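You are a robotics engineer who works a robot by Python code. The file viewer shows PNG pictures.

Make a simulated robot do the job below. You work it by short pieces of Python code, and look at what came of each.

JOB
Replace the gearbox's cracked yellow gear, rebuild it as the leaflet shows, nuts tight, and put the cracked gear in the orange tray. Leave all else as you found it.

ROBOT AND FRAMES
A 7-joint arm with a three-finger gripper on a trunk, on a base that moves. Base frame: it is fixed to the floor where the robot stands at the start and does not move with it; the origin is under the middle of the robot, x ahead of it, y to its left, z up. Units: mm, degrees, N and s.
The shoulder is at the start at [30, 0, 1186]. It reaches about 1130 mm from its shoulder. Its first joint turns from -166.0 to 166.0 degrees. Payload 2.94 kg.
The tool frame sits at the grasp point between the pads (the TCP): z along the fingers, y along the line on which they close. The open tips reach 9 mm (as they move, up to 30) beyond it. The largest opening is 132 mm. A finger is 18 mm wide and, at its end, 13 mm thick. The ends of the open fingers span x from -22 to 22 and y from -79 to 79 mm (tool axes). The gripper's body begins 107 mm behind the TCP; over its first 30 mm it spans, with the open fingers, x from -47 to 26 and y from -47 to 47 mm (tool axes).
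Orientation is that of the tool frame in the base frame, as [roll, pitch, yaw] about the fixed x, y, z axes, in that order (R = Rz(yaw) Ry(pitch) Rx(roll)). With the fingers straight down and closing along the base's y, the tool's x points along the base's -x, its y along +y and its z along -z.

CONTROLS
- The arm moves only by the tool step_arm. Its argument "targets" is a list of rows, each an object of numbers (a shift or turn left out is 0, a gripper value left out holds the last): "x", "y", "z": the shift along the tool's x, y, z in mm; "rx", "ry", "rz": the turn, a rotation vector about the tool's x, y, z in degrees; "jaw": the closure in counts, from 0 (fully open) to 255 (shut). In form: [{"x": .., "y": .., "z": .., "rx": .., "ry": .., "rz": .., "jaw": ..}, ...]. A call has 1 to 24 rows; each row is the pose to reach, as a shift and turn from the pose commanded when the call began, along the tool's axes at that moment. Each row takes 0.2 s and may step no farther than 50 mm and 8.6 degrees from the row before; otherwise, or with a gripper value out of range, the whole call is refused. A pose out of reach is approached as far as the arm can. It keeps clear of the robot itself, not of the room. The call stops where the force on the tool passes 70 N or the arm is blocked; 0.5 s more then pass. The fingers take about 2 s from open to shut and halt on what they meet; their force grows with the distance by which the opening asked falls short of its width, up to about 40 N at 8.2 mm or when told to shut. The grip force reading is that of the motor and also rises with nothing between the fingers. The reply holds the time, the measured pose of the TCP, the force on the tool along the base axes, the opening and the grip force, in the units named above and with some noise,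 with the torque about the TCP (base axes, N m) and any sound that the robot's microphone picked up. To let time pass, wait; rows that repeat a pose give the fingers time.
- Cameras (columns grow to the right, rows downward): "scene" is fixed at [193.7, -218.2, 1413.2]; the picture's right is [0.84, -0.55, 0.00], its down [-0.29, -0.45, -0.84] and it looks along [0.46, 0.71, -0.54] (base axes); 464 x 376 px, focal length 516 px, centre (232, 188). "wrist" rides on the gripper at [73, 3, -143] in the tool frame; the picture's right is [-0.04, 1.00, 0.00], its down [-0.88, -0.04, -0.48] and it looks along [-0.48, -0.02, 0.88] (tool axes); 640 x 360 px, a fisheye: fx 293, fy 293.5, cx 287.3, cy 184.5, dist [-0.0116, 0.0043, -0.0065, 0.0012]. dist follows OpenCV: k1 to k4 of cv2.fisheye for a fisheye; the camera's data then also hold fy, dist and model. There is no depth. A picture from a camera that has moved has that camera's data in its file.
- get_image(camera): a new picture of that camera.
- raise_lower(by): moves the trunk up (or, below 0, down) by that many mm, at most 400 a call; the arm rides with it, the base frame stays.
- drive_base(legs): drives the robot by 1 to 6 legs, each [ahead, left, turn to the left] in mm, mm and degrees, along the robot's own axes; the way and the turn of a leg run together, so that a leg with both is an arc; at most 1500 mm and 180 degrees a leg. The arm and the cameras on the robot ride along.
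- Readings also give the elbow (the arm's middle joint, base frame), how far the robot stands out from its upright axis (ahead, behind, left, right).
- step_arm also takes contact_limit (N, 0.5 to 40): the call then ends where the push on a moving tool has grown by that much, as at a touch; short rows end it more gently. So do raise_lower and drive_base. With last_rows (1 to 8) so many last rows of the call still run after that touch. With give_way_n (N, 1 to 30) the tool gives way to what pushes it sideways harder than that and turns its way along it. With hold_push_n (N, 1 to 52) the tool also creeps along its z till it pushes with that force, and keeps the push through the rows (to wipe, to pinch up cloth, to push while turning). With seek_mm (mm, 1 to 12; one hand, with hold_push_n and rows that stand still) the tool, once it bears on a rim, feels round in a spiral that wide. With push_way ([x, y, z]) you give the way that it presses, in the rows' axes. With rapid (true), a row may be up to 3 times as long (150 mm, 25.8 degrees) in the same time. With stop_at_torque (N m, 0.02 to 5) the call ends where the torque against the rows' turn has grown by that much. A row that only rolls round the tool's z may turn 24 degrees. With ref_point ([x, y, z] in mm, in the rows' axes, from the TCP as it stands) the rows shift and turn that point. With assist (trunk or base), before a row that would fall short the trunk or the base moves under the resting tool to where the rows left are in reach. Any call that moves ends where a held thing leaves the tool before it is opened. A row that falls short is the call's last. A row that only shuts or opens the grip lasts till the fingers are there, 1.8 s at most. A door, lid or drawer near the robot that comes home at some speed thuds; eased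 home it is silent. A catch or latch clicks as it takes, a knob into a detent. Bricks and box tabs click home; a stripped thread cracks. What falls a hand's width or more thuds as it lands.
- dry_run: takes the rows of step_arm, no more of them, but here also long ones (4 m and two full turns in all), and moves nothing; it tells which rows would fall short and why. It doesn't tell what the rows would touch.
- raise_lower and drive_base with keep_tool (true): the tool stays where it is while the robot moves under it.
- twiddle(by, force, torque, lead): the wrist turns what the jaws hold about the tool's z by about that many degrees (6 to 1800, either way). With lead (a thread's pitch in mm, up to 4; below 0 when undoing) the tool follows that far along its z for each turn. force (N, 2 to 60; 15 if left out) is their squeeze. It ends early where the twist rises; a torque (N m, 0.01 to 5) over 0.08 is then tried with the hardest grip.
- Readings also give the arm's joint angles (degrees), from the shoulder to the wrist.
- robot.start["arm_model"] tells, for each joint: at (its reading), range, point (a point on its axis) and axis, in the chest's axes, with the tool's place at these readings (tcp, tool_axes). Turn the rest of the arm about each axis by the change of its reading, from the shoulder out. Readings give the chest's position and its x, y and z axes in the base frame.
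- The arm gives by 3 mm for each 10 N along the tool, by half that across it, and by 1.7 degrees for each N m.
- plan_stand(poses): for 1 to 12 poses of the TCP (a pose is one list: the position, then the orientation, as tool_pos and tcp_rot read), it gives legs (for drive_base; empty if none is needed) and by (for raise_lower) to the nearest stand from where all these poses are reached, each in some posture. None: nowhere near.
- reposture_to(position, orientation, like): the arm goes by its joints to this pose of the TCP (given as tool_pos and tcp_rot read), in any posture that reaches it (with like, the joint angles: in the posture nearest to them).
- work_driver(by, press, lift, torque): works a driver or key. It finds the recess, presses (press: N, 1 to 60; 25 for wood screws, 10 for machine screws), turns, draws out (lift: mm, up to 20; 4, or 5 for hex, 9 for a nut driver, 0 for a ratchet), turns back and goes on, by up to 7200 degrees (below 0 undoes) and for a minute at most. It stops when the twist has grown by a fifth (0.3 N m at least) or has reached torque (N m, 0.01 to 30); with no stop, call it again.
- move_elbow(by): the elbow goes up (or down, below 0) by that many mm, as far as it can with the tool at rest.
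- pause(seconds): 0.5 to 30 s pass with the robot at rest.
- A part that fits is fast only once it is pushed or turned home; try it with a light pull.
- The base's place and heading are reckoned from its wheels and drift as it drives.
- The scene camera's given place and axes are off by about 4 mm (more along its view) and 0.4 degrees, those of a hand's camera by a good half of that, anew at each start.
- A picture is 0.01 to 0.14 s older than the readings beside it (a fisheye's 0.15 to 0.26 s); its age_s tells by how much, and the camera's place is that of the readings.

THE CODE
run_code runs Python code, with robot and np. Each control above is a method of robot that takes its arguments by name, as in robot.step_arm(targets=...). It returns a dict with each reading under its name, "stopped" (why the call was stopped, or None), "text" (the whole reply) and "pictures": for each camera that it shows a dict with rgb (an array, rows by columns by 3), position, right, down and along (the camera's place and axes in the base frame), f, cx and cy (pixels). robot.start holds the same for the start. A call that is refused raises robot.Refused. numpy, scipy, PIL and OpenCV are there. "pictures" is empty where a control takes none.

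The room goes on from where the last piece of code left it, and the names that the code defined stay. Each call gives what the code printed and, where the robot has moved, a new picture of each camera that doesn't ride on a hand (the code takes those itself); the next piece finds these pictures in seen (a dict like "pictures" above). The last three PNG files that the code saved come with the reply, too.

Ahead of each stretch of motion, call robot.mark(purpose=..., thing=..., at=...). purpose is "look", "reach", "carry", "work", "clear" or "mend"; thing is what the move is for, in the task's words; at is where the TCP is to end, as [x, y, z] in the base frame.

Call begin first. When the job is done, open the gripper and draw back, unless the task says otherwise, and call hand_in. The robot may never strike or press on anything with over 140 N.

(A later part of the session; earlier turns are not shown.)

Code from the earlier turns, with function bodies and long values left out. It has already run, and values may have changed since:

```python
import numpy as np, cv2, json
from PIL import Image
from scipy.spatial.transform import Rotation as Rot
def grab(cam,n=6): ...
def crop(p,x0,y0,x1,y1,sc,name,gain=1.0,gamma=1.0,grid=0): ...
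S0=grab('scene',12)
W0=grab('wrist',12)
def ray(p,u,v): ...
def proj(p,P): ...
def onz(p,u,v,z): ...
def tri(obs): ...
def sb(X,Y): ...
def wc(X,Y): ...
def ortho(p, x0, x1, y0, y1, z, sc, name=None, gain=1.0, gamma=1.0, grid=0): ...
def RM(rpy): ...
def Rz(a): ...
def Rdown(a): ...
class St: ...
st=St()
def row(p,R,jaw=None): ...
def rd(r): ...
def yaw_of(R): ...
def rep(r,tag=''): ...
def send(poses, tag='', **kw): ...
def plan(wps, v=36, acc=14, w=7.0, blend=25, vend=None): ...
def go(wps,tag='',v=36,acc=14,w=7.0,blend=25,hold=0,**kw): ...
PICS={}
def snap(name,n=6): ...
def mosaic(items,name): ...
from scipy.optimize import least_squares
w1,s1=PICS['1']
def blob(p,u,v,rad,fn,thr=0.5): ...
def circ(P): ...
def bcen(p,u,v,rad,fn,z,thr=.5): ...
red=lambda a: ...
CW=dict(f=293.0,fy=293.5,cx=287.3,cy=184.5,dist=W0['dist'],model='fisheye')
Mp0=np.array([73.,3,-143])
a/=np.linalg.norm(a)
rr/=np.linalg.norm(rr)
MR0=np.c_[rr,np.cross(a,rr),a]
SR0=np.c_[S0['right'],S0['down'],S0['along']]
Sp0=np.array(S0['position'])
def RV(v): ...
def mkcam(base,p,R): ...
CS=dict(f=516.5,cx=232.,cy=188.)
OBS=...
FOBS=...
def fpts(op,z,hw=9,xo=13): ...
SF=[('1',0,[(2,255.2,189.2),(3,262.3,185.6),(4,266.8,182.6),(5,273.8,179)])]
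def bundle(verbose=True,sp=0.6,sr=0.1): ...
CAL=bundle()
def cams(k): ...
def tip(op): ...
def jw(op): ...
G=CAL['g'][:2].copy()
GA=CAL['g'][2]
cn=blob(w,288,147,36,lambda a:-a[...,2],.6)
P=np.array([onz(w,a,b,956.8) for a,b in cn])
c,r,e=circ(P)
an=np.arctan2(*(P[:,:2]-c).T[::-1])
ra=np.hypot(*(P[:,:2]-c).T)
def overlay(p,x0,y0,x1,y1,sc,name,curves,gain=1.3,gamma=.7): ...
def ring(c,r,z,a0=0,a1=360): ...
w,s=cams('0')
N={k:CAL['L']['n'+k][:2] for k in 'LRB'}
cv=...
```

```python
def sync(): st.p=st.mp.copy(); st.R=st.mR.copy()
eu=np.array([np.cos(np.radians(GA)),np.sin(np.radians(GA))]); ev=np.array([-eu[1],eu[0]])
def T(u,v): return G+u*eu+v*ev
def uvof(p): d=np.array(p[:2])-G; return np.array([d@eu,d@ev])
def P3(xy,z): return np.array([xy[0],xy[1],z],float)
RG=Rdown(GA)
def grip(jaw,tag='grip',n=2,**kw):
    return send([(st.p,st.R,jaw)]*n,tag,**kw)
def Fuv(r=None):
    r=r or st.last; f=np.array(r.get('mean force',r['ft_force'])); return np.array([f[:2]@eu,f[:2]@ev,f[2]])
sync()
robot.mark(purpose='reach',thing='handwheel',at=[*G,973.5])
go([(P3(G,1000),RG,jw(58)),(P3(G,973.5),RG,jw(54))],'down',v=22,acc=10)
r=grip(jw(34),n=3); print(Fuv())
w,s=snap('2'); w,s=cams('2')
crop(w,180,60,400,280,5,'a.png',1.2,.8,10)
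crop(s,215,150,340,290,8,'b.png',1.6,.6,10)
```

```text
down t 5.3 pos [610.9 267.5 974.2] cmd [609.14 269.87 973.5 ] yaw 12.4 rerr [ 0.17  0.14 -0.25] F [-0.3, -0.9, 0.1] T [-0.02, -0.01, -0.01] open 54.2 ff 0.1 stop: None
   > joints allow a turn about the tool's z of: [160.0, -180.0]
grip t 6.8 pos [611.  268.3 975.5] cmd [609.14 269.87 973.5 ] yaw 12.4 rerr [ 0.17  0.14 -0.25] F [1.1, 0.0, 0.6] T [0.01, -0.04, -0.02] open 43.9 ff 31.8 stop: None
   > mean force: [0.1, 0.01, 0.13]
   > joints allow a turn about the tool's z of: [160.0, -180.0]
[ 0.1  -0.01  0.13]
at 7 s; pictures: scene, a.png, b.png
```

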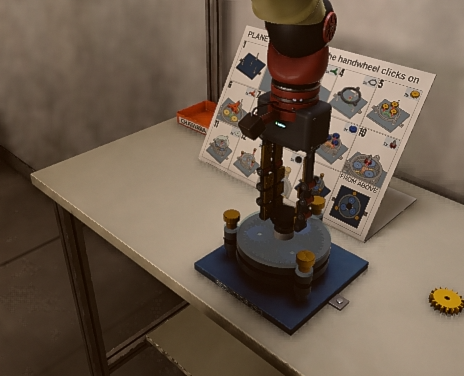

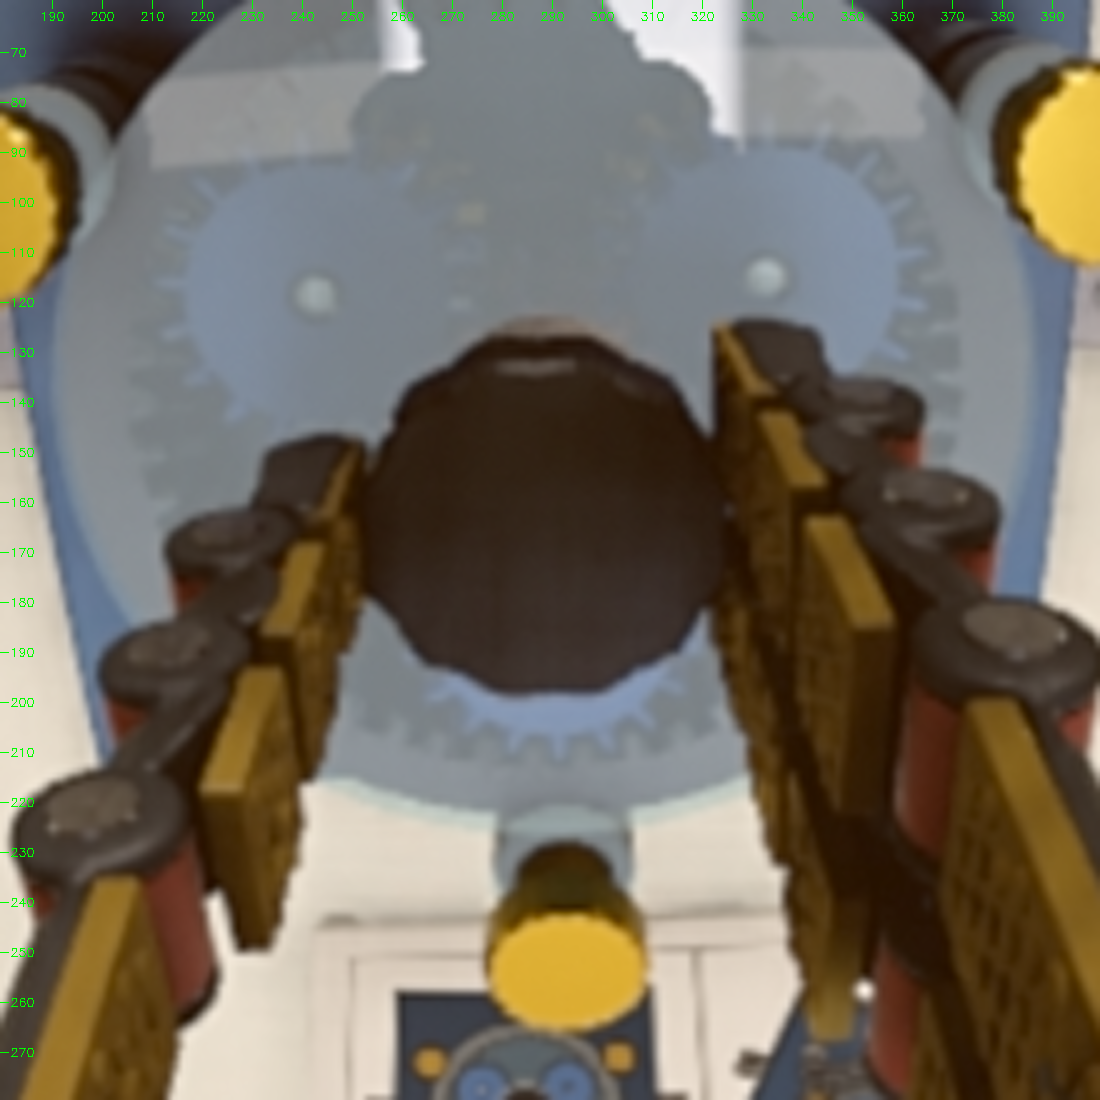

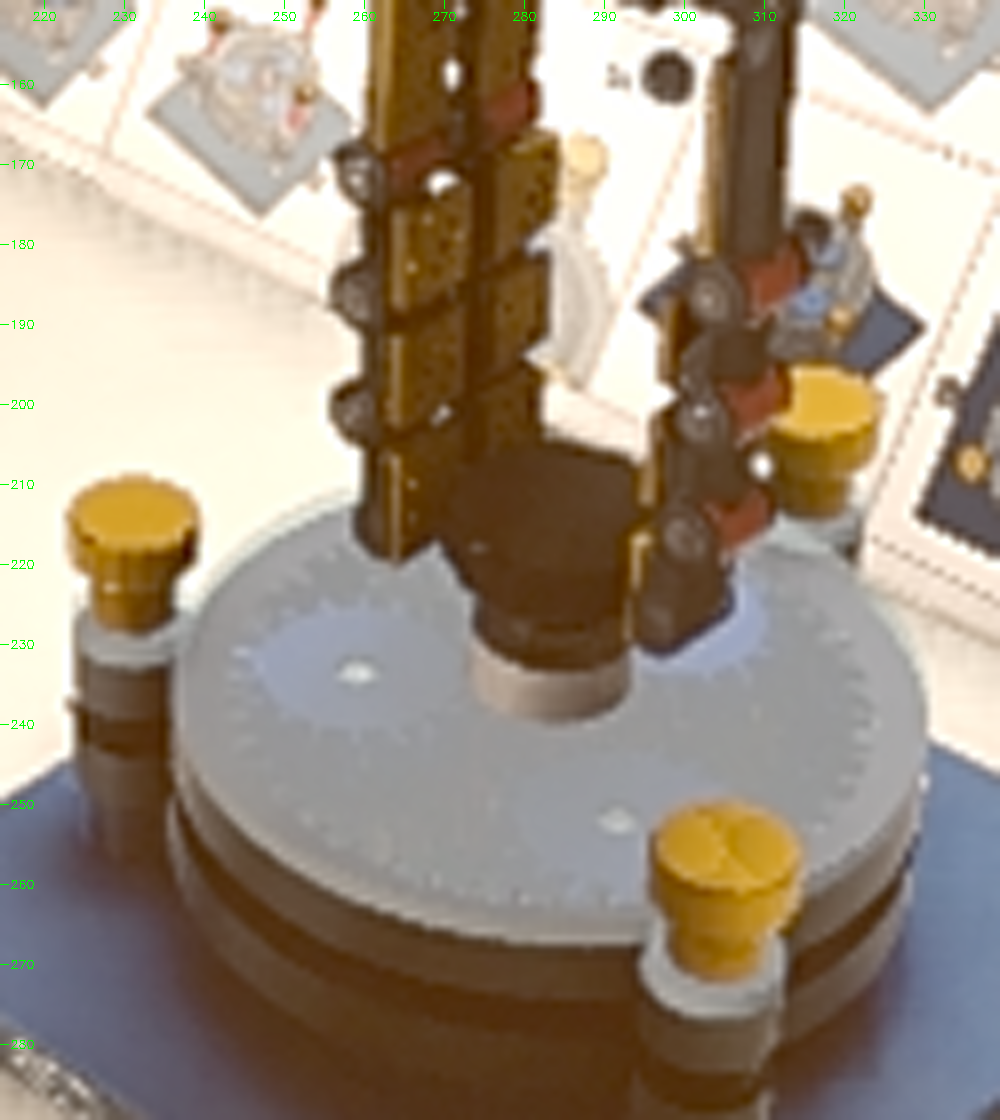

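```python
w,s=cams('2')
nn={}
for nm,u,v,rad in [('nL',400,92,26),('nR',173,101,26),('nB',293,253,20)]:
    uv,c,rr,e=bcen(w,u,v,rad,red,941.7,.7); nn[nm]=uv; print(nm,uv,c,CAL['L'][nm],round(rr,2),round(e,2))
nn['pL']=(332.6,114.8); nn['pR']=(242.5,118.6)
for n in ('pL','pR'): print(n,onz(w,*nn[n],911.5),CAL['L'][n])
OBS+=[('2',0,n,*uv) for n,uv in nn.items()]
print(st.last['text'])
mosaic([(w,225,135,265,200,14,1.6,.7,5),(w,310,115,355,200,14,1.6,.7,5)],'a.png')
crop(w,130,0,440,140,4,'b.png',1.2,.8,10)
CAL2=bundle(sp=1.5,sr=.2)
```

```text
nL [401.41  93.05] [555.23 330.67] [553.07 330.75 941.73] 12.22 0.21
nR [172.81 102.02] [586.19 190.03] [584.46 190.88 941.73] 12.26 0.31
nB [292.99 253.98] [692.46 287.08] [689.9  287.99 941.73] 11.92 0.22
pL [585.84 296.76 911.5 ] [583.83 297.37 911.52]
pR [600.09 233.11 911.5 ] [597.99 234.21 911.52]
t: 6.8
tool_pos: [611.0, 268.3, 975.5]
tcp_rot: [179.8, -0.1, -167.6]
ft_force: [1.1, 0.0, 0.6]
mean force: [0.1, 0.01, 0.13]
ft_torque: [0.01, -0.04, -0.02]
opening: 43.9
finger_force: 31.8
joint angles: [-24.6, 25.5, 26.3, 80.3, 0.3, 47.5, 11.9]
elbow: [300.2, 122.5, 1493.0]
joints allow a turn about the tool's z of: [160.0, -180.0]
trunk travel left (down, up): [-250.0, 290.0]
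robot x, y, heading: [1.0, 0.2, 0.1]
stands out: [675.0, 270.0, 326.0, 270.0]
chest position: [7.2, 3.3, 1185.4]
chest axes: [[1.0, 0.0, -0.0051], [0.0, 1.0, -0.0031], [0.0051, 0.0031, 1.0]]
1 0 wh [0.08 0.86]
fing 67.0 27.98 [-0.23 -0.27  0.19 -0.12 -0.13 -0.04 -0.3   0.06  0.26 -0.06  0.2   0.35]
fing 131.9 8.6 [ 0.16  0.31  0.02 -0.    0.12  0.11 -0.26 -0.31  0.02  0.09  0.07 -0.24]
sf [-0.11  0.54]
sf [ 0.79 -0.55]
sf [-0.35  0.48]
sf [ 0.34 -0.41]
cost 38.84130365298974 89
mount [ 0.31 -0.39  2.38  0.06  0.01 -0.2 ] [0.4  0.5  0.72 0.14 0.13 0.1 ]
scene [ 1.7  -1.36 -3.58 -0.2   0.04 -0.05]
g [610.33 269.57  12.51  83.09 941.16 956.3   37.58 910.88  12.65  99.32 859.78   8.97  12.82] 
sd [1.07 0.91 0.15 0.38 1.52 1.52 0.21 1.62 0.25 0.43 1.81 0.1  0.12]
e {'0': array([-0.53,  0.85,  0.77,  0.01,  0.01,  0.03]), '1': array([ 1.21, -1.04,  0.35, -0.  , -0.03, -0.15]), '2': array([-0.92,  0.38, -0.61,  0.02,  0.  ,  0.12])}
{'nB': array([691.45, 287.58, 941.16]), 'pB': array([646.99, 277.8 , 910.88]), 'nL': array([554.18, 330.82, 941.16]), 'pL': array([584.87, 297.21, 910.88]), 'nR': array([585.36, 190.32, 941.16]), 'pR': array([599.12, 233.7 , 910.88]), 'cBL': array([685.76, 388.05, 859.78]), 'cFL': array([491.85, 345.  , 859.78]), 'cFR': array([534.89, 151.09, 859.78]), 'cBR': array([728.81, 194.13, 859.78]), 'wh': array([610.33, 269.57, 956.3 ]), 'sp': array([767.48,  73.27, 859.64])}
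at 7 s; pictures: a.png, b.png
```

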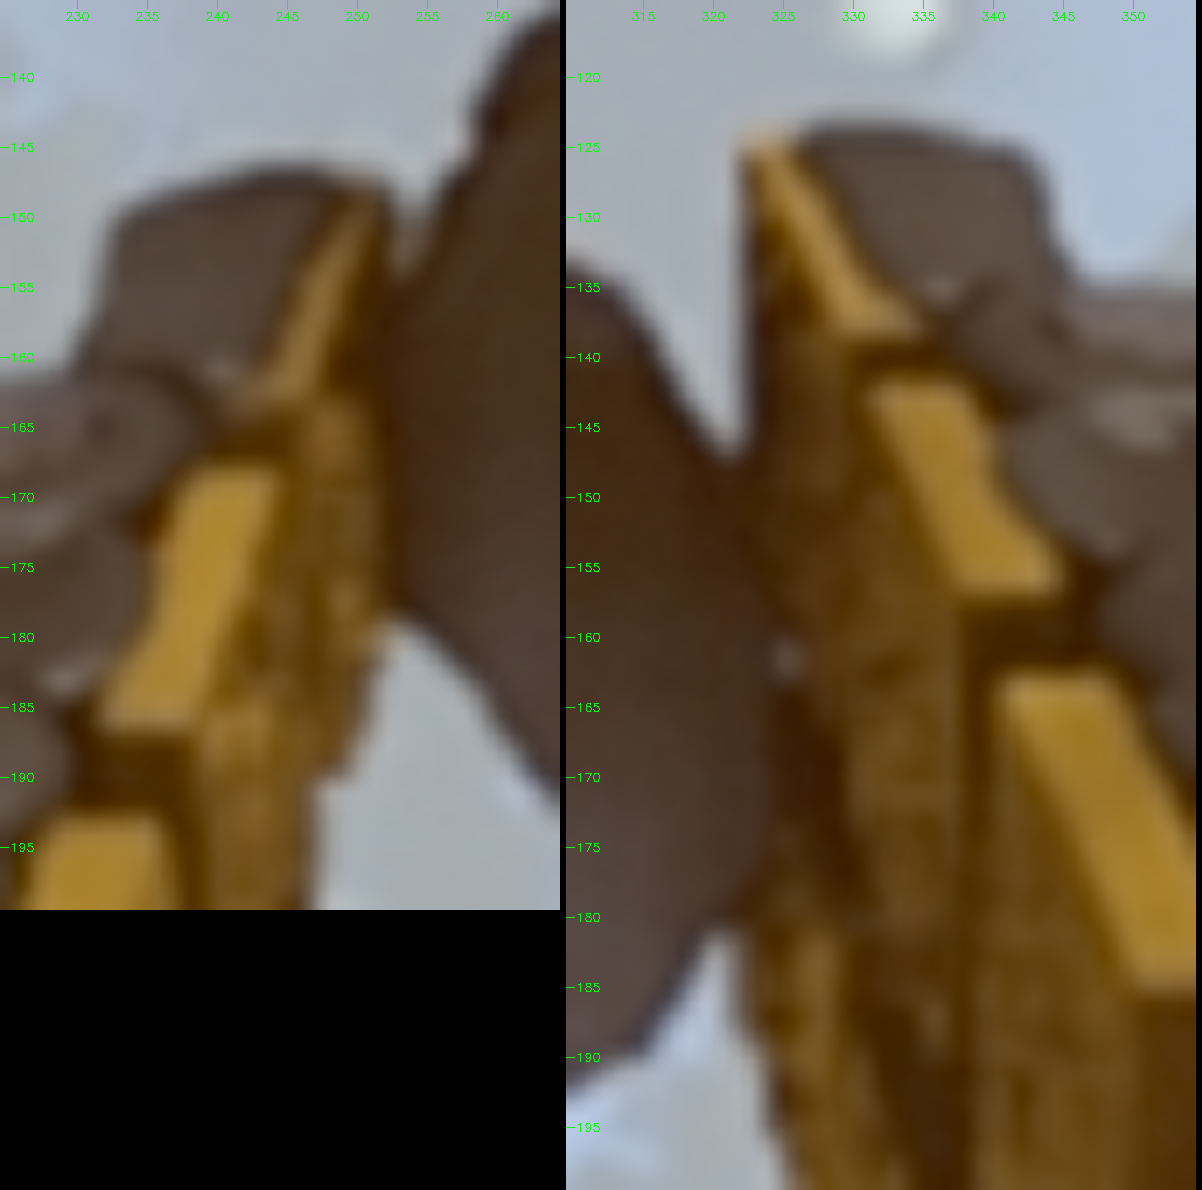

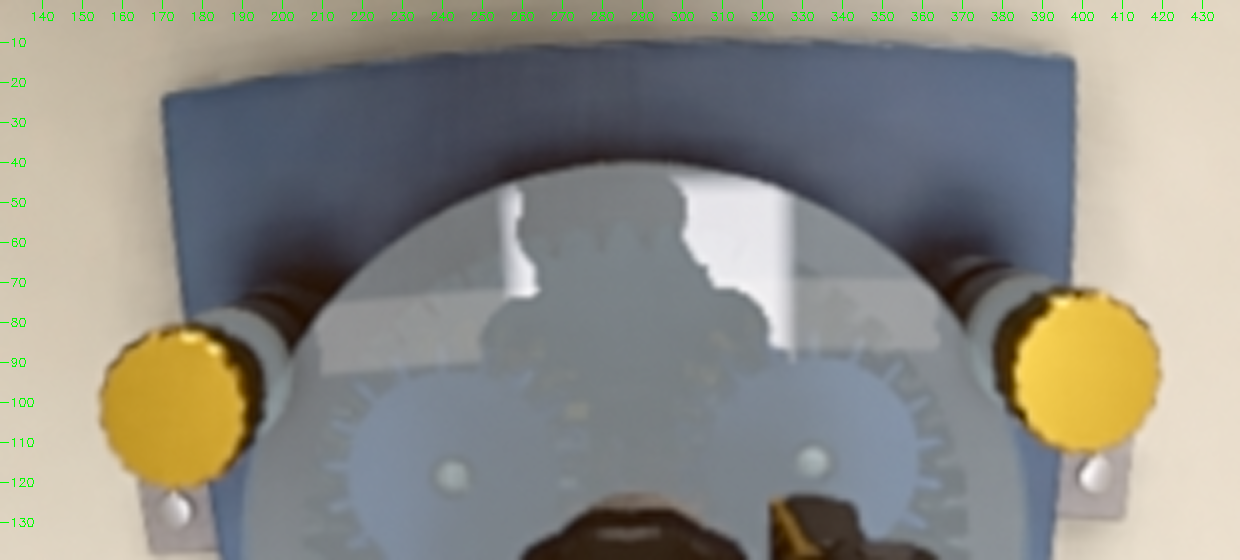

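```python
CAL=CAL2; G=CAL['g'][:2].copy(); GA=12.55
eu=np.array([np.cos(np.radians(GA)),np.sin(np.radians(GA))]); ev=np.array([-eu[1],eu[0]]); RG=Rdown(GA)
st.p=np.array([610.1,268.7,974.9]); st.R=RV(CAL['e']['2'][3:])@PICS['2'][0]['tR']
HW=dict(grip=(st.p.copy(),st.R.copy()))
def send(poses,tag='',**kw):
    r=None
    for i in range(0,len(poses),24):
        ch=poses[i:i+24]; m0=st.mp.copy(); p0=st.p.copy(); mR0=st.mR.copy(); Rp=st.R.copy()
        r=robot.step_arm(targets=[row(*q) for q in ch],**kw); rd(r)
        for q in ch:
            if q[2] is not None: st.jaw=q[2]
        st.p=np.array(ch[-1][0],float); st.R=ch[-1][1]
        if r['stopped']:
            # place on the commanded path nearest to the reading
            PP=np.array([p0]+[q[0] for q in ch]); best=None
            for j in range(len(ch)):
                d=PP[j+1]-PP[j]; t=np.clip((st.mp-PP[j])@d/max(d@d,1e-9),0,1); q=PP[j]+t*d; e=np.linalg.norm(q-st.mp)
                if best is None or e<best[0]: best=(e,q)
            st.p=best[1] if best[0]<3.5 else st.mp.copy()
            same=all(Rot.from_matrix(Rp.T@q[1]).magnitude()<1e-4 for q in ch)
            st.R=Rp if same else st.mR@mR0.T@Rp
            break
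        if 'hold_push_n' in kw: st.p[2]=st.mp[2]
    rep(r,tag); return r
def up(d): return st.p+[0,0,d]
robot.mark(purpose='work',thing='handwheel',at=list(up(40)))
p0=st.p.copy()
r=send([(p0+[0,0,d],st.R,jw(33)) for d in (2,4.5,7,10,13,17,22,29,36,40)],'pull')
w,s=snap('3'); w,s=cams('3')
crop(w,180,60,400,280,5,'a.png',1.2,.8,10)
crop(s,215,130,340,290,8,'b.png',1.6,.6,10)
```

```text
pull t 9.3 pos [ 611.5  268.6 1014.8] cmd [ 610.1  268.7 1014.9] yaw 12.4 rerr [-0.04  0.09 -0.12] F [0.2, -0.4, -0.8] T [0.02, -0.03, 0.02] open 43.9 ff 32.2 stop: None
   > joints allow a turn about the tool's z of: [160.0, -180.0]
   > heard: pop
at 9 s; pictures: scene, a.png, b.png
```

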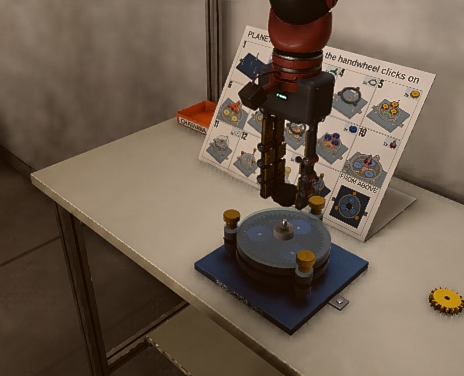

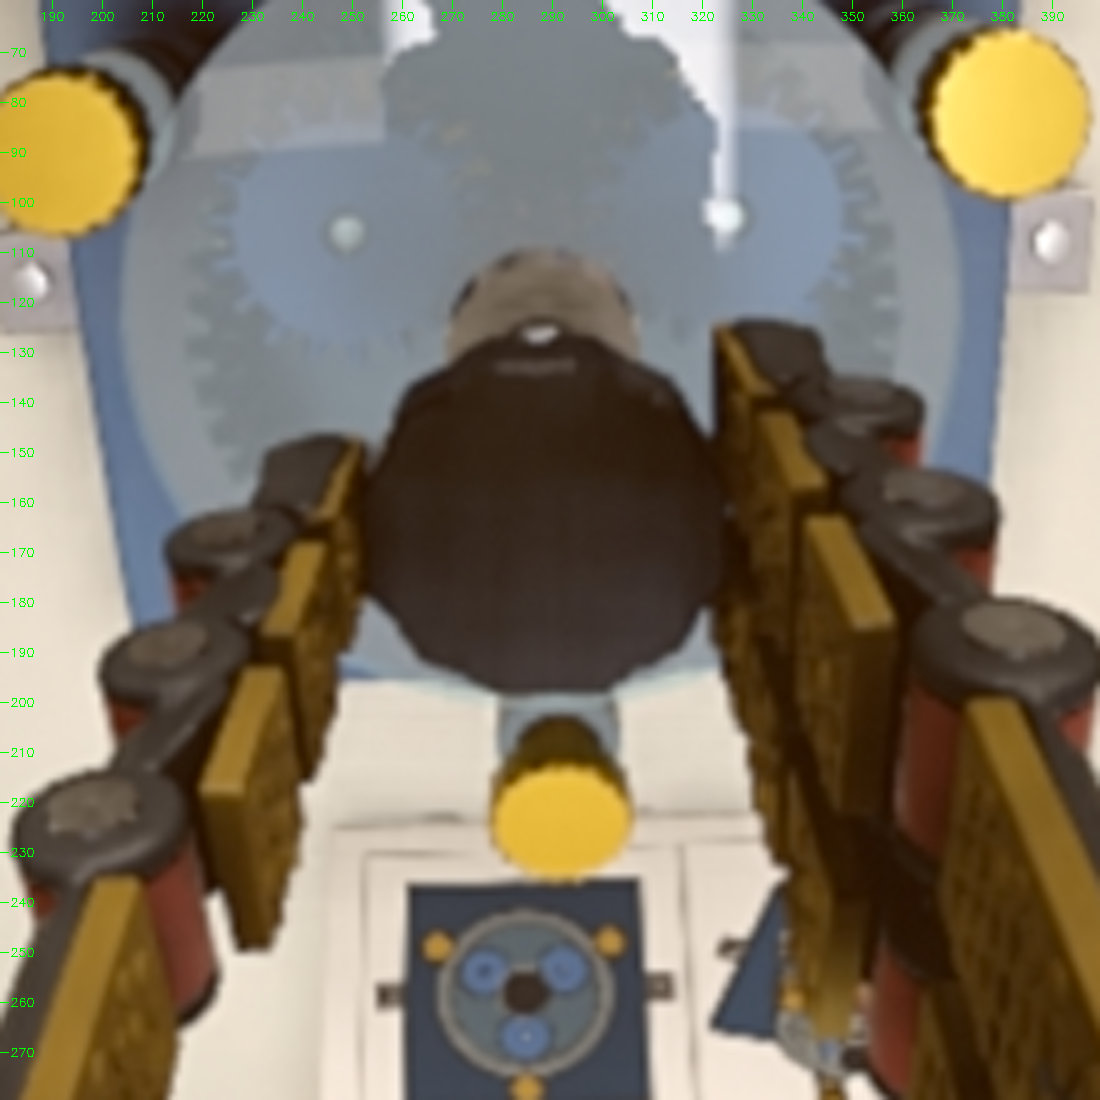

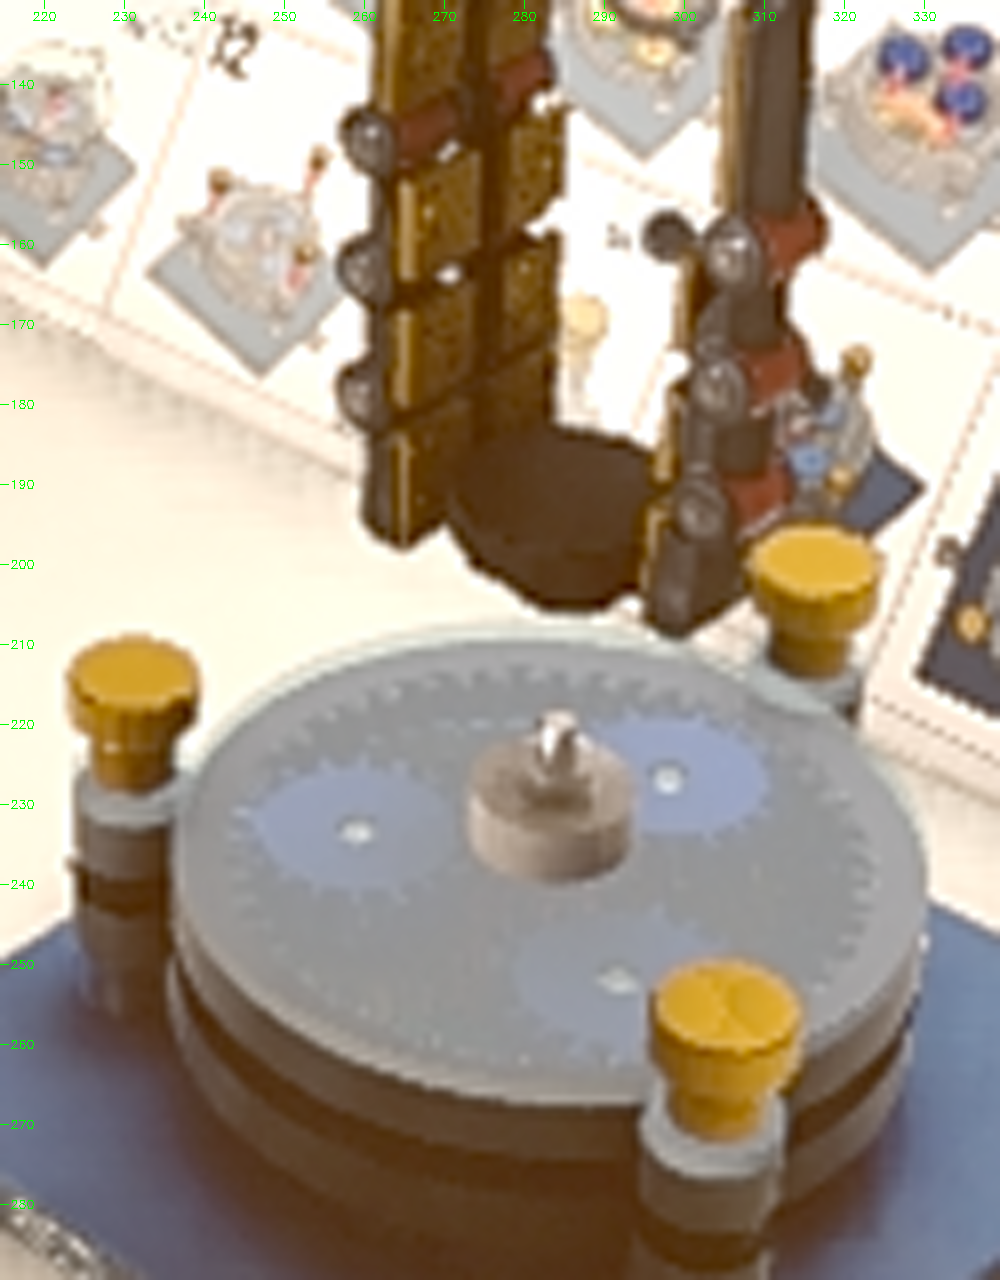

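```python
w,s=cams('3')
def zat(p,u,v,xy):
    o,d=ray(p,u,v); t=(np.array(xy)-o[:2])@d[:2]/(d[:2]@d[:2]); return o[2]+t*d[2]
print('table',zat(s,*sb(740,1052),CAL['L']['cFR'][:2]),zat(s,*sb(68,585),CAL['L']['cFL'][:2]),zat(s,*sb(1281,575),CAL['L']['cBR'][:2]))
vd=(G-s['position'][:2]);vd/=np.linalg.norm(vd)
print('hub bottom',zat(s,285.3,205.7,G-15*vd),'boss top',zat(s,283.8,233.6,G-15*vd),'boss foot',zat(s,283.5,239.3,G-15*vd),'shaft top',zat(s,284,219.5,G))
mosaic([(s,265,205,305,245,18,1.6,.7,5),(w,265,100,310,140,18,1.2,.8,5)],'a.png')
```

```text
table 849.1641533483195 848.9212104528197 849.6717119570461
hub bottom 981.0020341187203 boss top 929.7613324907293 boss foot 918.8299214648952 shaft top 945.1786888813858
at 9 s; pictures: a.png
```

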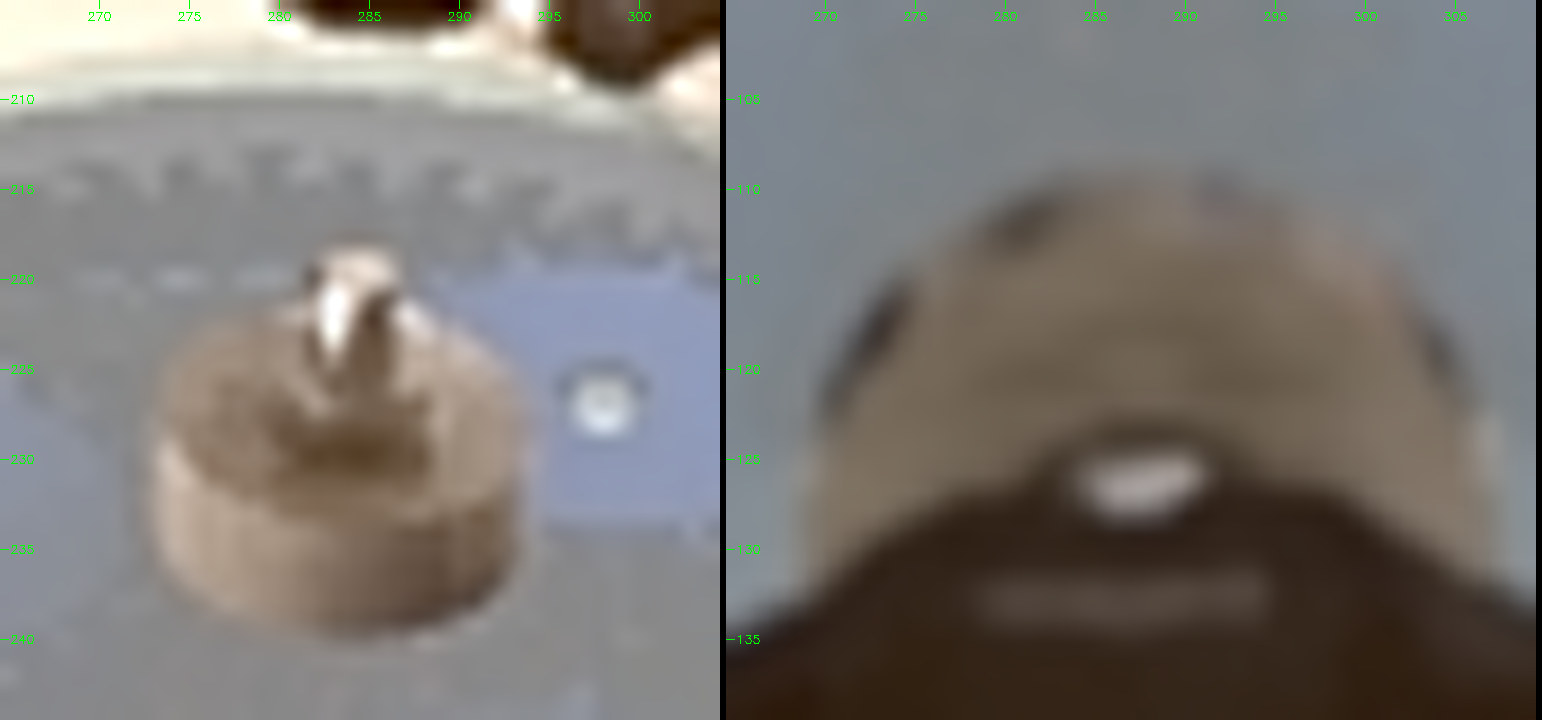

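```python
ZT=849.2
def lower(z,lim=3,step=2.5,tag='lower',**kw):
    n=int(np.ceil((st.p[2]-z)/step)); p0=st.p.copy()
    return send([(P3(p0,p0[2]+(z-p0[2])*(k+1)/n),st.R,None) for k in range(n)],tag,contact_limit=lim,**kw)
q=T(45,-165)
robot.mark(purpose='carry',thing='handwheel',at=[*q,890])
go([(P3(T(38,-140),1010),st.R,None),(P3(q,960),st.R,None),(P3(q,899),st.R,None)],'carry',blend=35)
r=lower(876,2.5,2.0)
w,s=snap('4'); w,s=cams('4')
crop(w,130,40,450,300,4,'a.png',1.2,.8,10)
crop(s,340,200,440,320,9,'b.png',1.6,.6,10)
```

```text
carry t 12.4 pos [691.  119.5 899.1] cmd [690.11 118.29 899.  ] yaw 12.4 rerr [ 0.   -0.1  -0.12] F [0.0, 0.6, -0.5] T [0.01, -0.02, -0.02] open 43.9 ff 39.7 stop: None
   > joints allow a turn about the tool's z of: [170.0, -170.0]
lower t 14.7 pos [691.1 118.8 886.1] cmd [690.11 118.29 886.1 ] yaw 12.4 rerr [ 0.   -0.1  -0.12] F [0.3, -0.6, 0.8] T [-0.03, -0.02, 0.02] open 43.9 ff 39.2 stop: stopped in row 9: the force on the tool changed by as much as was asked; the commanded pose now lies on the row's line, as far along as the tool got
   > joints allow a turn about the tool's z of: [170.0, -170.0]
   > stopped in row 9: the force on the tool changed by as much as was asked; the commanded pose now lies on the row's line, as far along as the tool got
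at 15 s; pictures: scene, a.png, b.png
```

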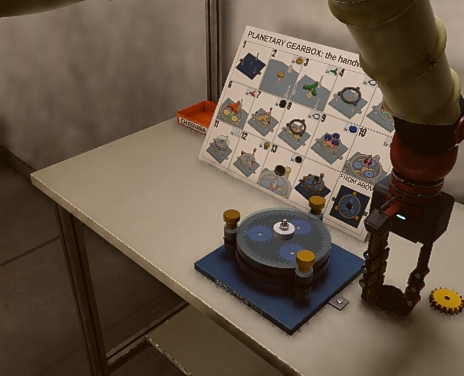

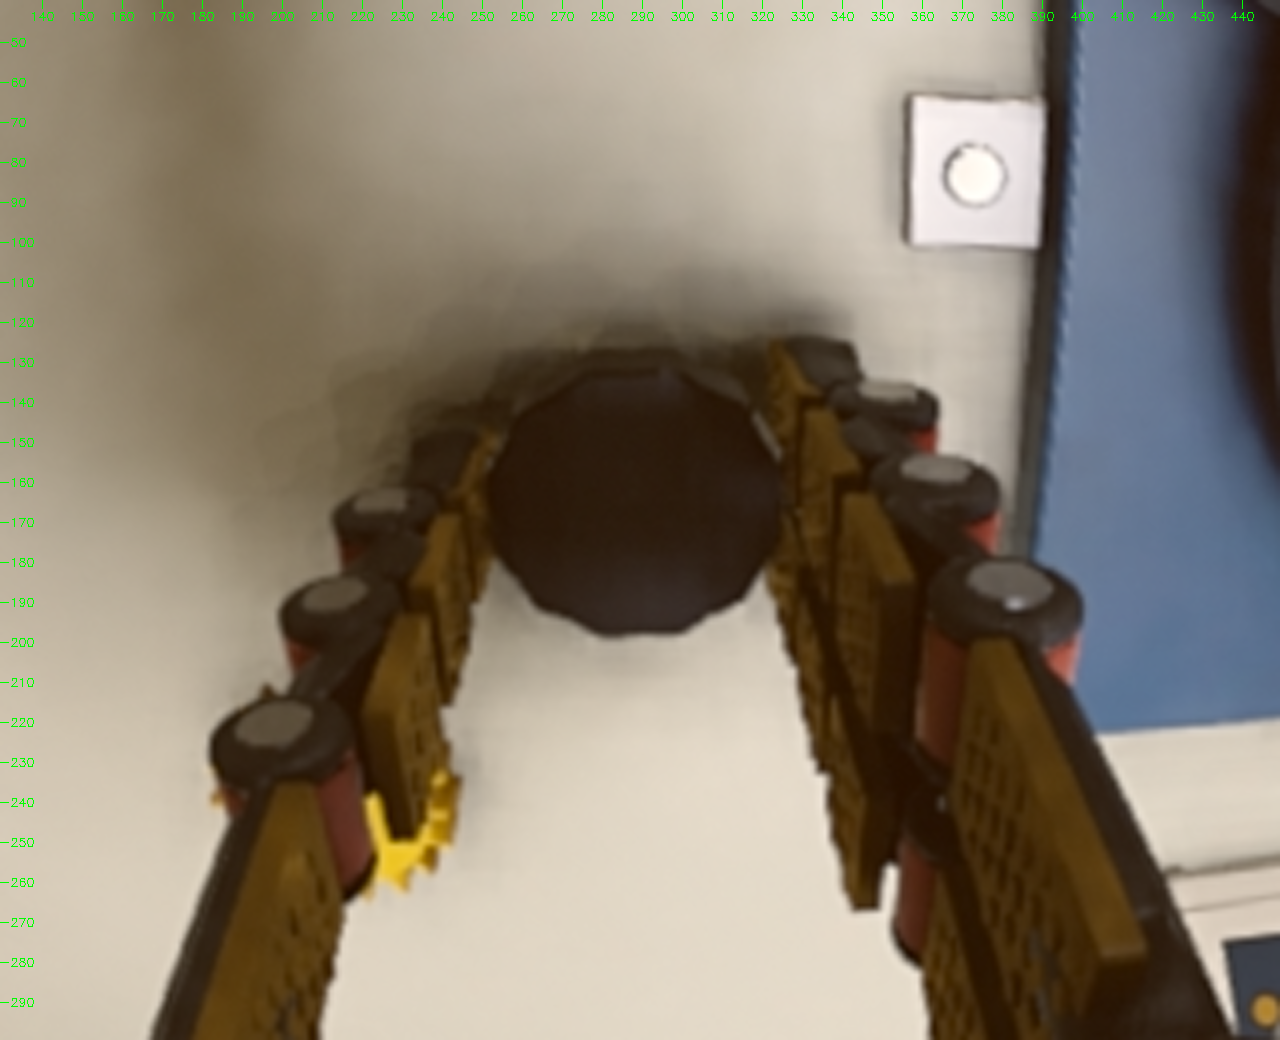

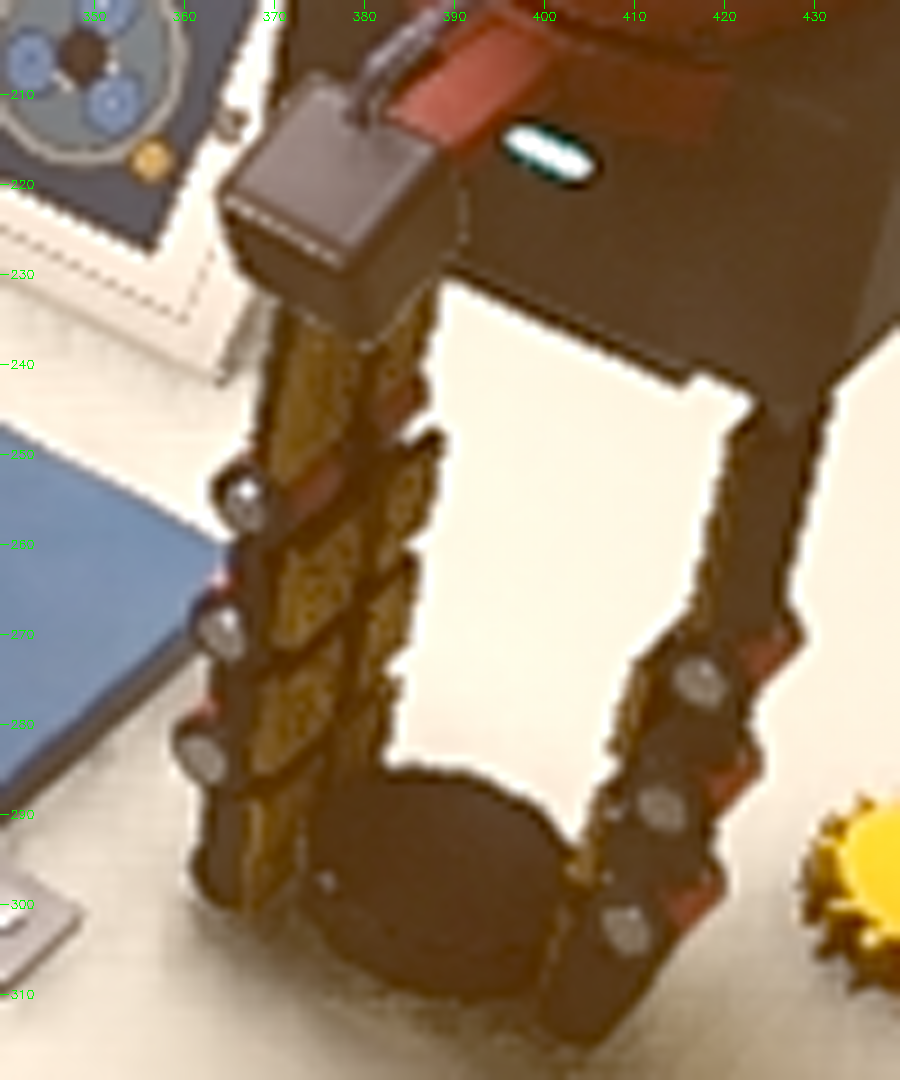

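```python
HW['put']=(st.p.copy(),st.R.copy())
N={k:CAL['L']['n'+k][:2] for k in 'LRB'}
robot.mark(purpose='clear',thing='handwheel',at=list(up(30)))
grip(jw(54),'open',n=1)
robot.mark(purpose='reach',thing='right nut',at=[*N['R'],960])
go([(up(25),st.R,jw(54)),(P3(st.p,985),st.R,jw(46)),(P3(N['R'],990),st.R,jw(38))],'to nut',blend=35)
w,s=snap('5'); w,s=cams('5')
crop(w,0,0,640,360,2,'a.png',1.1,.85)
crop(s,260,180,440,330,6,'b.png',1.6,.6,10)
uv=proj(w,P3(N['R'],941.2))[0]; print(bcen(w,*uv,26,red,941.2,.7),N['R'])
```

```text
open t 15.7 pos [691.2 118.7 886.3] cmd [690.11 118.29 886.1 ] yaw 12.4 rerr [-0.12 -0.03 -0.12] F [-0.7, 0.4, -0.8] T [0.0, -0.02, 0.01] open 54.5 ff 0.1 stop: None
   > mean force: [0.1, -0.02, -0.11]
   > joints allow a turn about the tool's z of: [170.0, -170.0]
to nut t 18.5 pos [585.7 190.6 989.1] cmd [585.36 190.32 990.  ] yaw 12.4 rerr [ 0.08  0.02 -0.12] F [0.3, 0.1, 0.3] T [0.0, -0.02, -0.04] open 38.7 ff 0.2 stop: None
   > joints allow a turn about the tool's z of: [160.0, -170.0]
(array([287.62, 146.43]), array([584.6 , 190.39]), np.float64(12.197783068107917), np.float64(0.35664733223843686)) [585.36 190.32]
at 18 s; pictures: scene, a.png, b.png
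```

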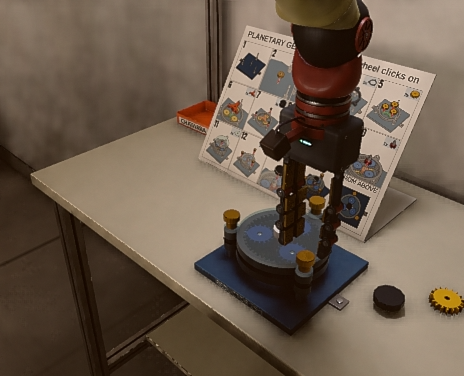

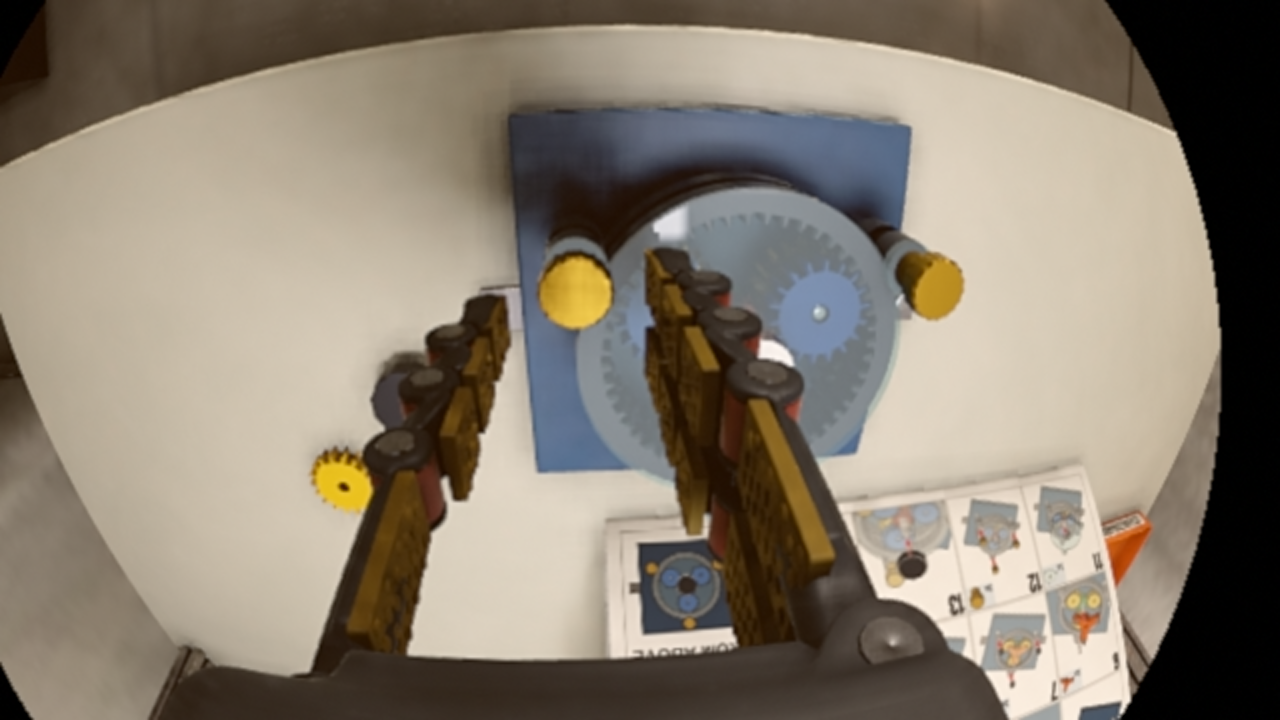

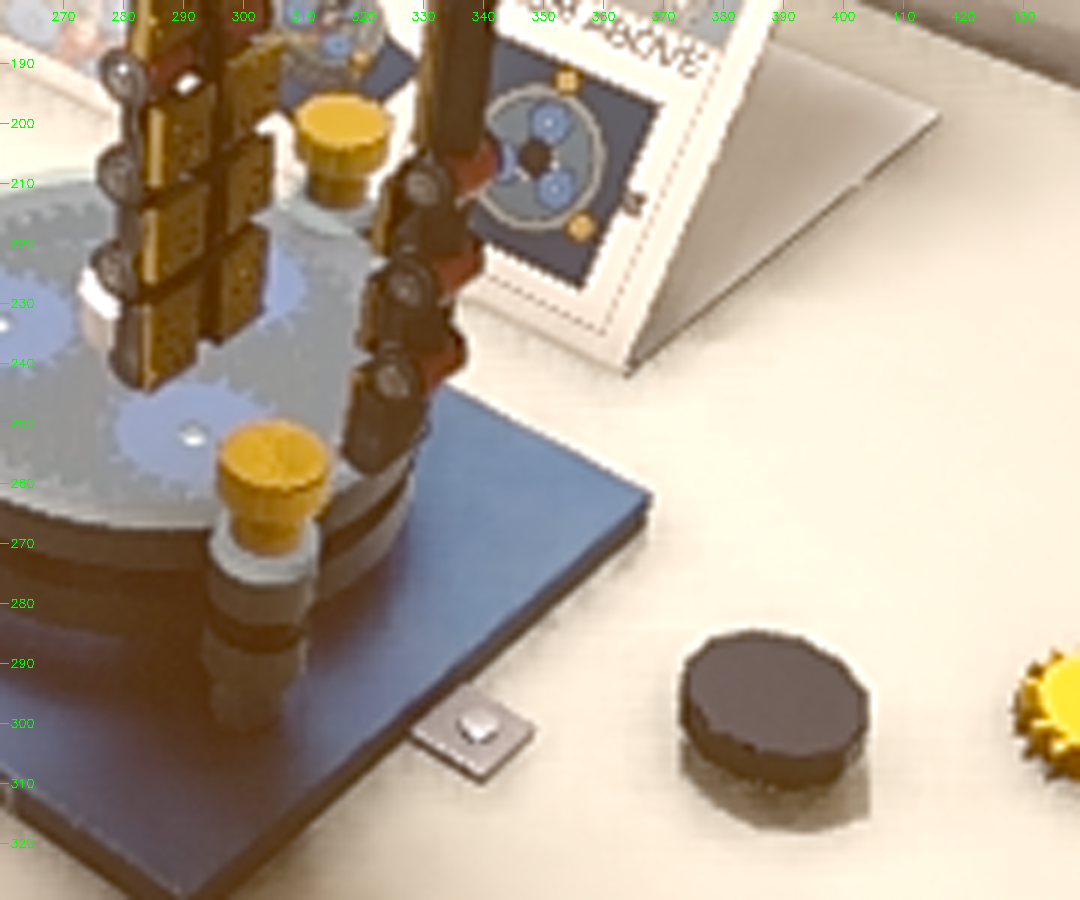

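```python
from scipy.ndimage import map_coordinates, gaussian_filter1d
PL=dict(hb=99.3,zt=859.8,zb=849.2,bias=0.0)
def wcam(w,p,R): return mkcam(w,p+R@CAL['Mp'],R@CAL['MR'])
def samp(im,uv): return np.stack([map_coordinates(im[...,c],[uv[...,1],uv[...,0]],order=1,mode='nearest') for c in range(3)],-1)
def plate_edges(cam,rng=5):
    im=np.asarray(cam['rgb'],float); out=[]; hb=PL['hb']; cu=uvof(cam['position'])
    for nrm in ((1,0),(-1,0),(0,1),(0,-1)):
        n=np.array(nrm,float); t=np.array([-n[1],n[0]]); vis=cu@n>hb; z=PL['zb'] if vis else PL['zt']
        for s_ in np.arange(-94,95,3.):
            if nrm[0]==0 and abs(s_)<16: continue
            q=n*hb+t*s_; P=P3(T(*q),z); uv=proj(cam,[P,P3(T(*(q+t)),z),P3(T(*(q+n)),z),P3(T(*(q-n*5)),PL['zt'])])
            if not(8<uv[0,0]<600 and 8<uv[0,1]<318): continue
            tt=uv[1]-uv[0]; nn_=np.array([-tt[1],tt[0]]); nn_/=np.linalg.norm(nn_)
            if nn_@(uv[2]-uv[0])<0: nn_=-nn_
            ds=np.arange(-rng-3,rng+3.01,.25); pr=samp(im,uv[0]+ds[:,None]*nn_); g=gaussian_filter1d(pr[:,0],2,order=1); g[:12]=0; g[-12:]=0; k=np.argmax(g)
            if k<=12 or k>=len(ds)-13: continue
            o=pr[k+10]; i=samp(im,uv[3][None])[0]
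            if not(o[0]>95 and o[2]>.62*o[0] and o[0]>o[2] and i[2]>i[0]+8 and g[k]>3): continue
            kk=ds[k]+.25*.5*(g[k-1]-g[k+1])/(g[k-1]-2*g[k]+g[k+1])
            out.append((n,t*s_,vis,uv[0]+kk*nn_,nn_))
    return out
def edge_res(cam,E,PLx=None):
    PLx=PLx or PL
    P=np.array([P3(T(*(n*PLx['hb']+q)),PLx['zb'] if vis else PLx['zt']) for n,q,vis,uv,nn_ in E])
    return ((proj(cam,P)-np.array([e[3] for e in E]))*np.array([e[4] for e in E])).sum(1)-PLx['bias']
def fix(k,p0=None,R0_=None,sp=1.5,sr=.15,pts=(),show=True):
    w=PICS[k][0]; p0=w['tp'] if p0 is None else p0; R0_=w['tR'] if R0_ is None else R0_; x=np.zeros(6)
    for it in range(2):
        E=plate_edges(wcam(w,p0+x[:3],RV(x[3:])@R0_),5 if it==0 else 2)
        def f(x):
            c=wcam(w,p0+x[:3],RV(x[3:])@R0_)
            return np.concatenate([x[:3]/sp,x[3:]/sr,edge_res(c,E)/.6]+[(proj(c,P)[0]-uv)/.3 for P,uv in pts])
        so=least_squares(f,x,loss='soft_l1'); x=so.x
    p=p0+x[:3]; R=RV(x[3:])@R0_; w['fp']=p; w['fR']=R; e=edge_res(wcam(w,p,R),E); w['E']=E
    if show: print('fix',k,'n',len(E),[sum((e_[0]==n).all() for e_ in E) for n in ((1,0),(-1,0),(0,1),(0,-1))],'rms %.2f'%np.sqrt(np.median(e**2)),'p',p,'d',x,'sd',np.sqrt(np.diag(np.linalg.inv(so.jac.T@so.jac)))[:3])
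    return p,R
for k in '012345':
    fix(k)
    if k in CAL['e']: print('   bundle',CAL['e'][k])
```

```text
fix 0 n 183 [np.int64(25), np.int64(63), np.int64(53), np.int64(42)] rms 0.10 p [ 418.58  273.94 1094.61] d [ 1.18  0.44 -1.69  0.07  0.06  0.11] sd [0.44 0.66 0.64]
   bundle [-0.53  0.85  0.77  0.01  0.01  0.03]
fix 1 n 117 [np.int64(33), np.int64(38), np.int64(18), np.int64(28)] rms 0.20 p [ 601.7   268.44 1023.95] d [ 1.1  -0.66 -1.85 -0.01 -0.15 -0.07] sd [0.49 0.47 0.25]
   bundle [ 1.21 -1.04  0.35 -0.   -0.03 -0.15]
fix 2 n 105 [np.int64(3), np.int64(37), np.int64(31), np.int64(34)] rms 0.14 p [610.37 268.79 973.06] d [-0.63  0.49 -2.44  0.06 -0.08  0.16] sd [0.31 0.42 0.2 ]
   bundle [-0.92  0.38 -0.61  0.02  0.    0.12]
fix 3 n 114 [np.int64(8), np.int64(40), np.int64(28), np.int64(38)] rms 0.16 p [ 610.39  269.3  1013.01] d [-1.11  0.7  -1.79  0.04 -0.19  0.19] sd [0.52 0.49 0.23]
fix 4 n 51 [np.int64(28), np.int64(0), np.int64(0), np.int64(23)] rms 0.12 p [690.85 118.97 886.01] d [-0.25  0.17 -0.09  0.02 -0.04  0.15] sd [0.81 0.62 1.18]
fix 5 n 136 [np.int64(28), np.int64(40), np.int64(31), np.int64(37)] rms 0.27 p [588.37 191.82 986.83] d [ 2.67  1.22 -2.27 -0.02  0.08  0.05] sd [0.46 0.34 0.34]
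at 18 s; pictures: none, as the robot has not moved
```

```python
for k,nms in (('3','LRB'),('5','LR')):
    w,s=cams(k)
    for nm in nms:
        uv=proj(w,CAL['L']['n'+nm])[0]; uv2,c,rr,e=bcen(w,*uv,24,red,941.2,.7); print(k,nm,uv2,c,round(rr,2),round(e,2)); OBS.append((k,0,'n'+nm,*uv2))
w,s=cams('5')
crop(w,240,40,500,250,5,'a.png',1.2,.8,10)
w=PICS['5'][0]; c=wcam(w,w['fp'],w['fR']); e=edge_res(c,w['E'])
for n in ((1,0),(-1,0),(0,1),(0,-1)): print(n,np.round([x for x,E_ in zip(e,w['E']) if (E_[0]==n).all()],1))
```

```text
3 L [381.91  82.57] [555.43 330.51] 12.2 0.23
3 R [191.08  90.62] [586.62 190.04] 12.17 0.16
3 B [291.75 224.08] [692.24 286.79] 11.93 0.13
5 L [469.01 144.24] [553.64 330.2 ] 11.91 0.46
5 R [287.63 146.44] [584.6 190.4] 12.17 0.36
(1, 0) [-0.1  0.  -0.1 -0.2 -0.   0.1  0.2  0.3  0.3  0.3  0.2  0.1  0.1  0.  -0.1 -0.1 -0.2 -0.3 -0.6 -0.7 -0.3 -0.5 -0.6 -0.4 -0.4 -0.3 -0.3 -0.4]
(-1, 0) [-1.2 -1.5 -1.1  0.3  1.   0.9  1.1  0.4 -0.4 -0.4 -0.7 -0.6 -0.5 -1.  -0.9 -0.8  1.6  1.5  1.5  1.4  1.2 -0.1 -0.7 -0.7 -0.7 -1.  -1.1 -1.1 -1.2 -1.4 -1.4
 -1.6 -0.4  0.1  1.1  1.3  1.3  1.4  1.1  1.2]
(0, 1) [ 0.8  0.6  0.7  0.6  0.3  0.5  0.2  0.3  0.   0.4 -0.  -0.6 -1.3 -1.8  0.2  0.3  0.   0.1  0.2  0.   0.1  0.   0.2 -0.   0.   0.1 -0.1 -0.1  0.  -0.1 -0.1]
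(0, -1) [ 0.3  0.1 -0.   0.2  0.2  0.   0.   0.1  0.4  0.3  0.1 -0.2 -0.2  0.   0.1 -0.  -0.2 -0.1  0.1  0.3  0.3  0.1 -0.  -0.1  0.   0.3  0.2  0.1 -0.1 -0.2 -0.2
  0.   0.1  0.1 -0.  -0.1 -0.1]
at 18 s; pictures: a.png
```

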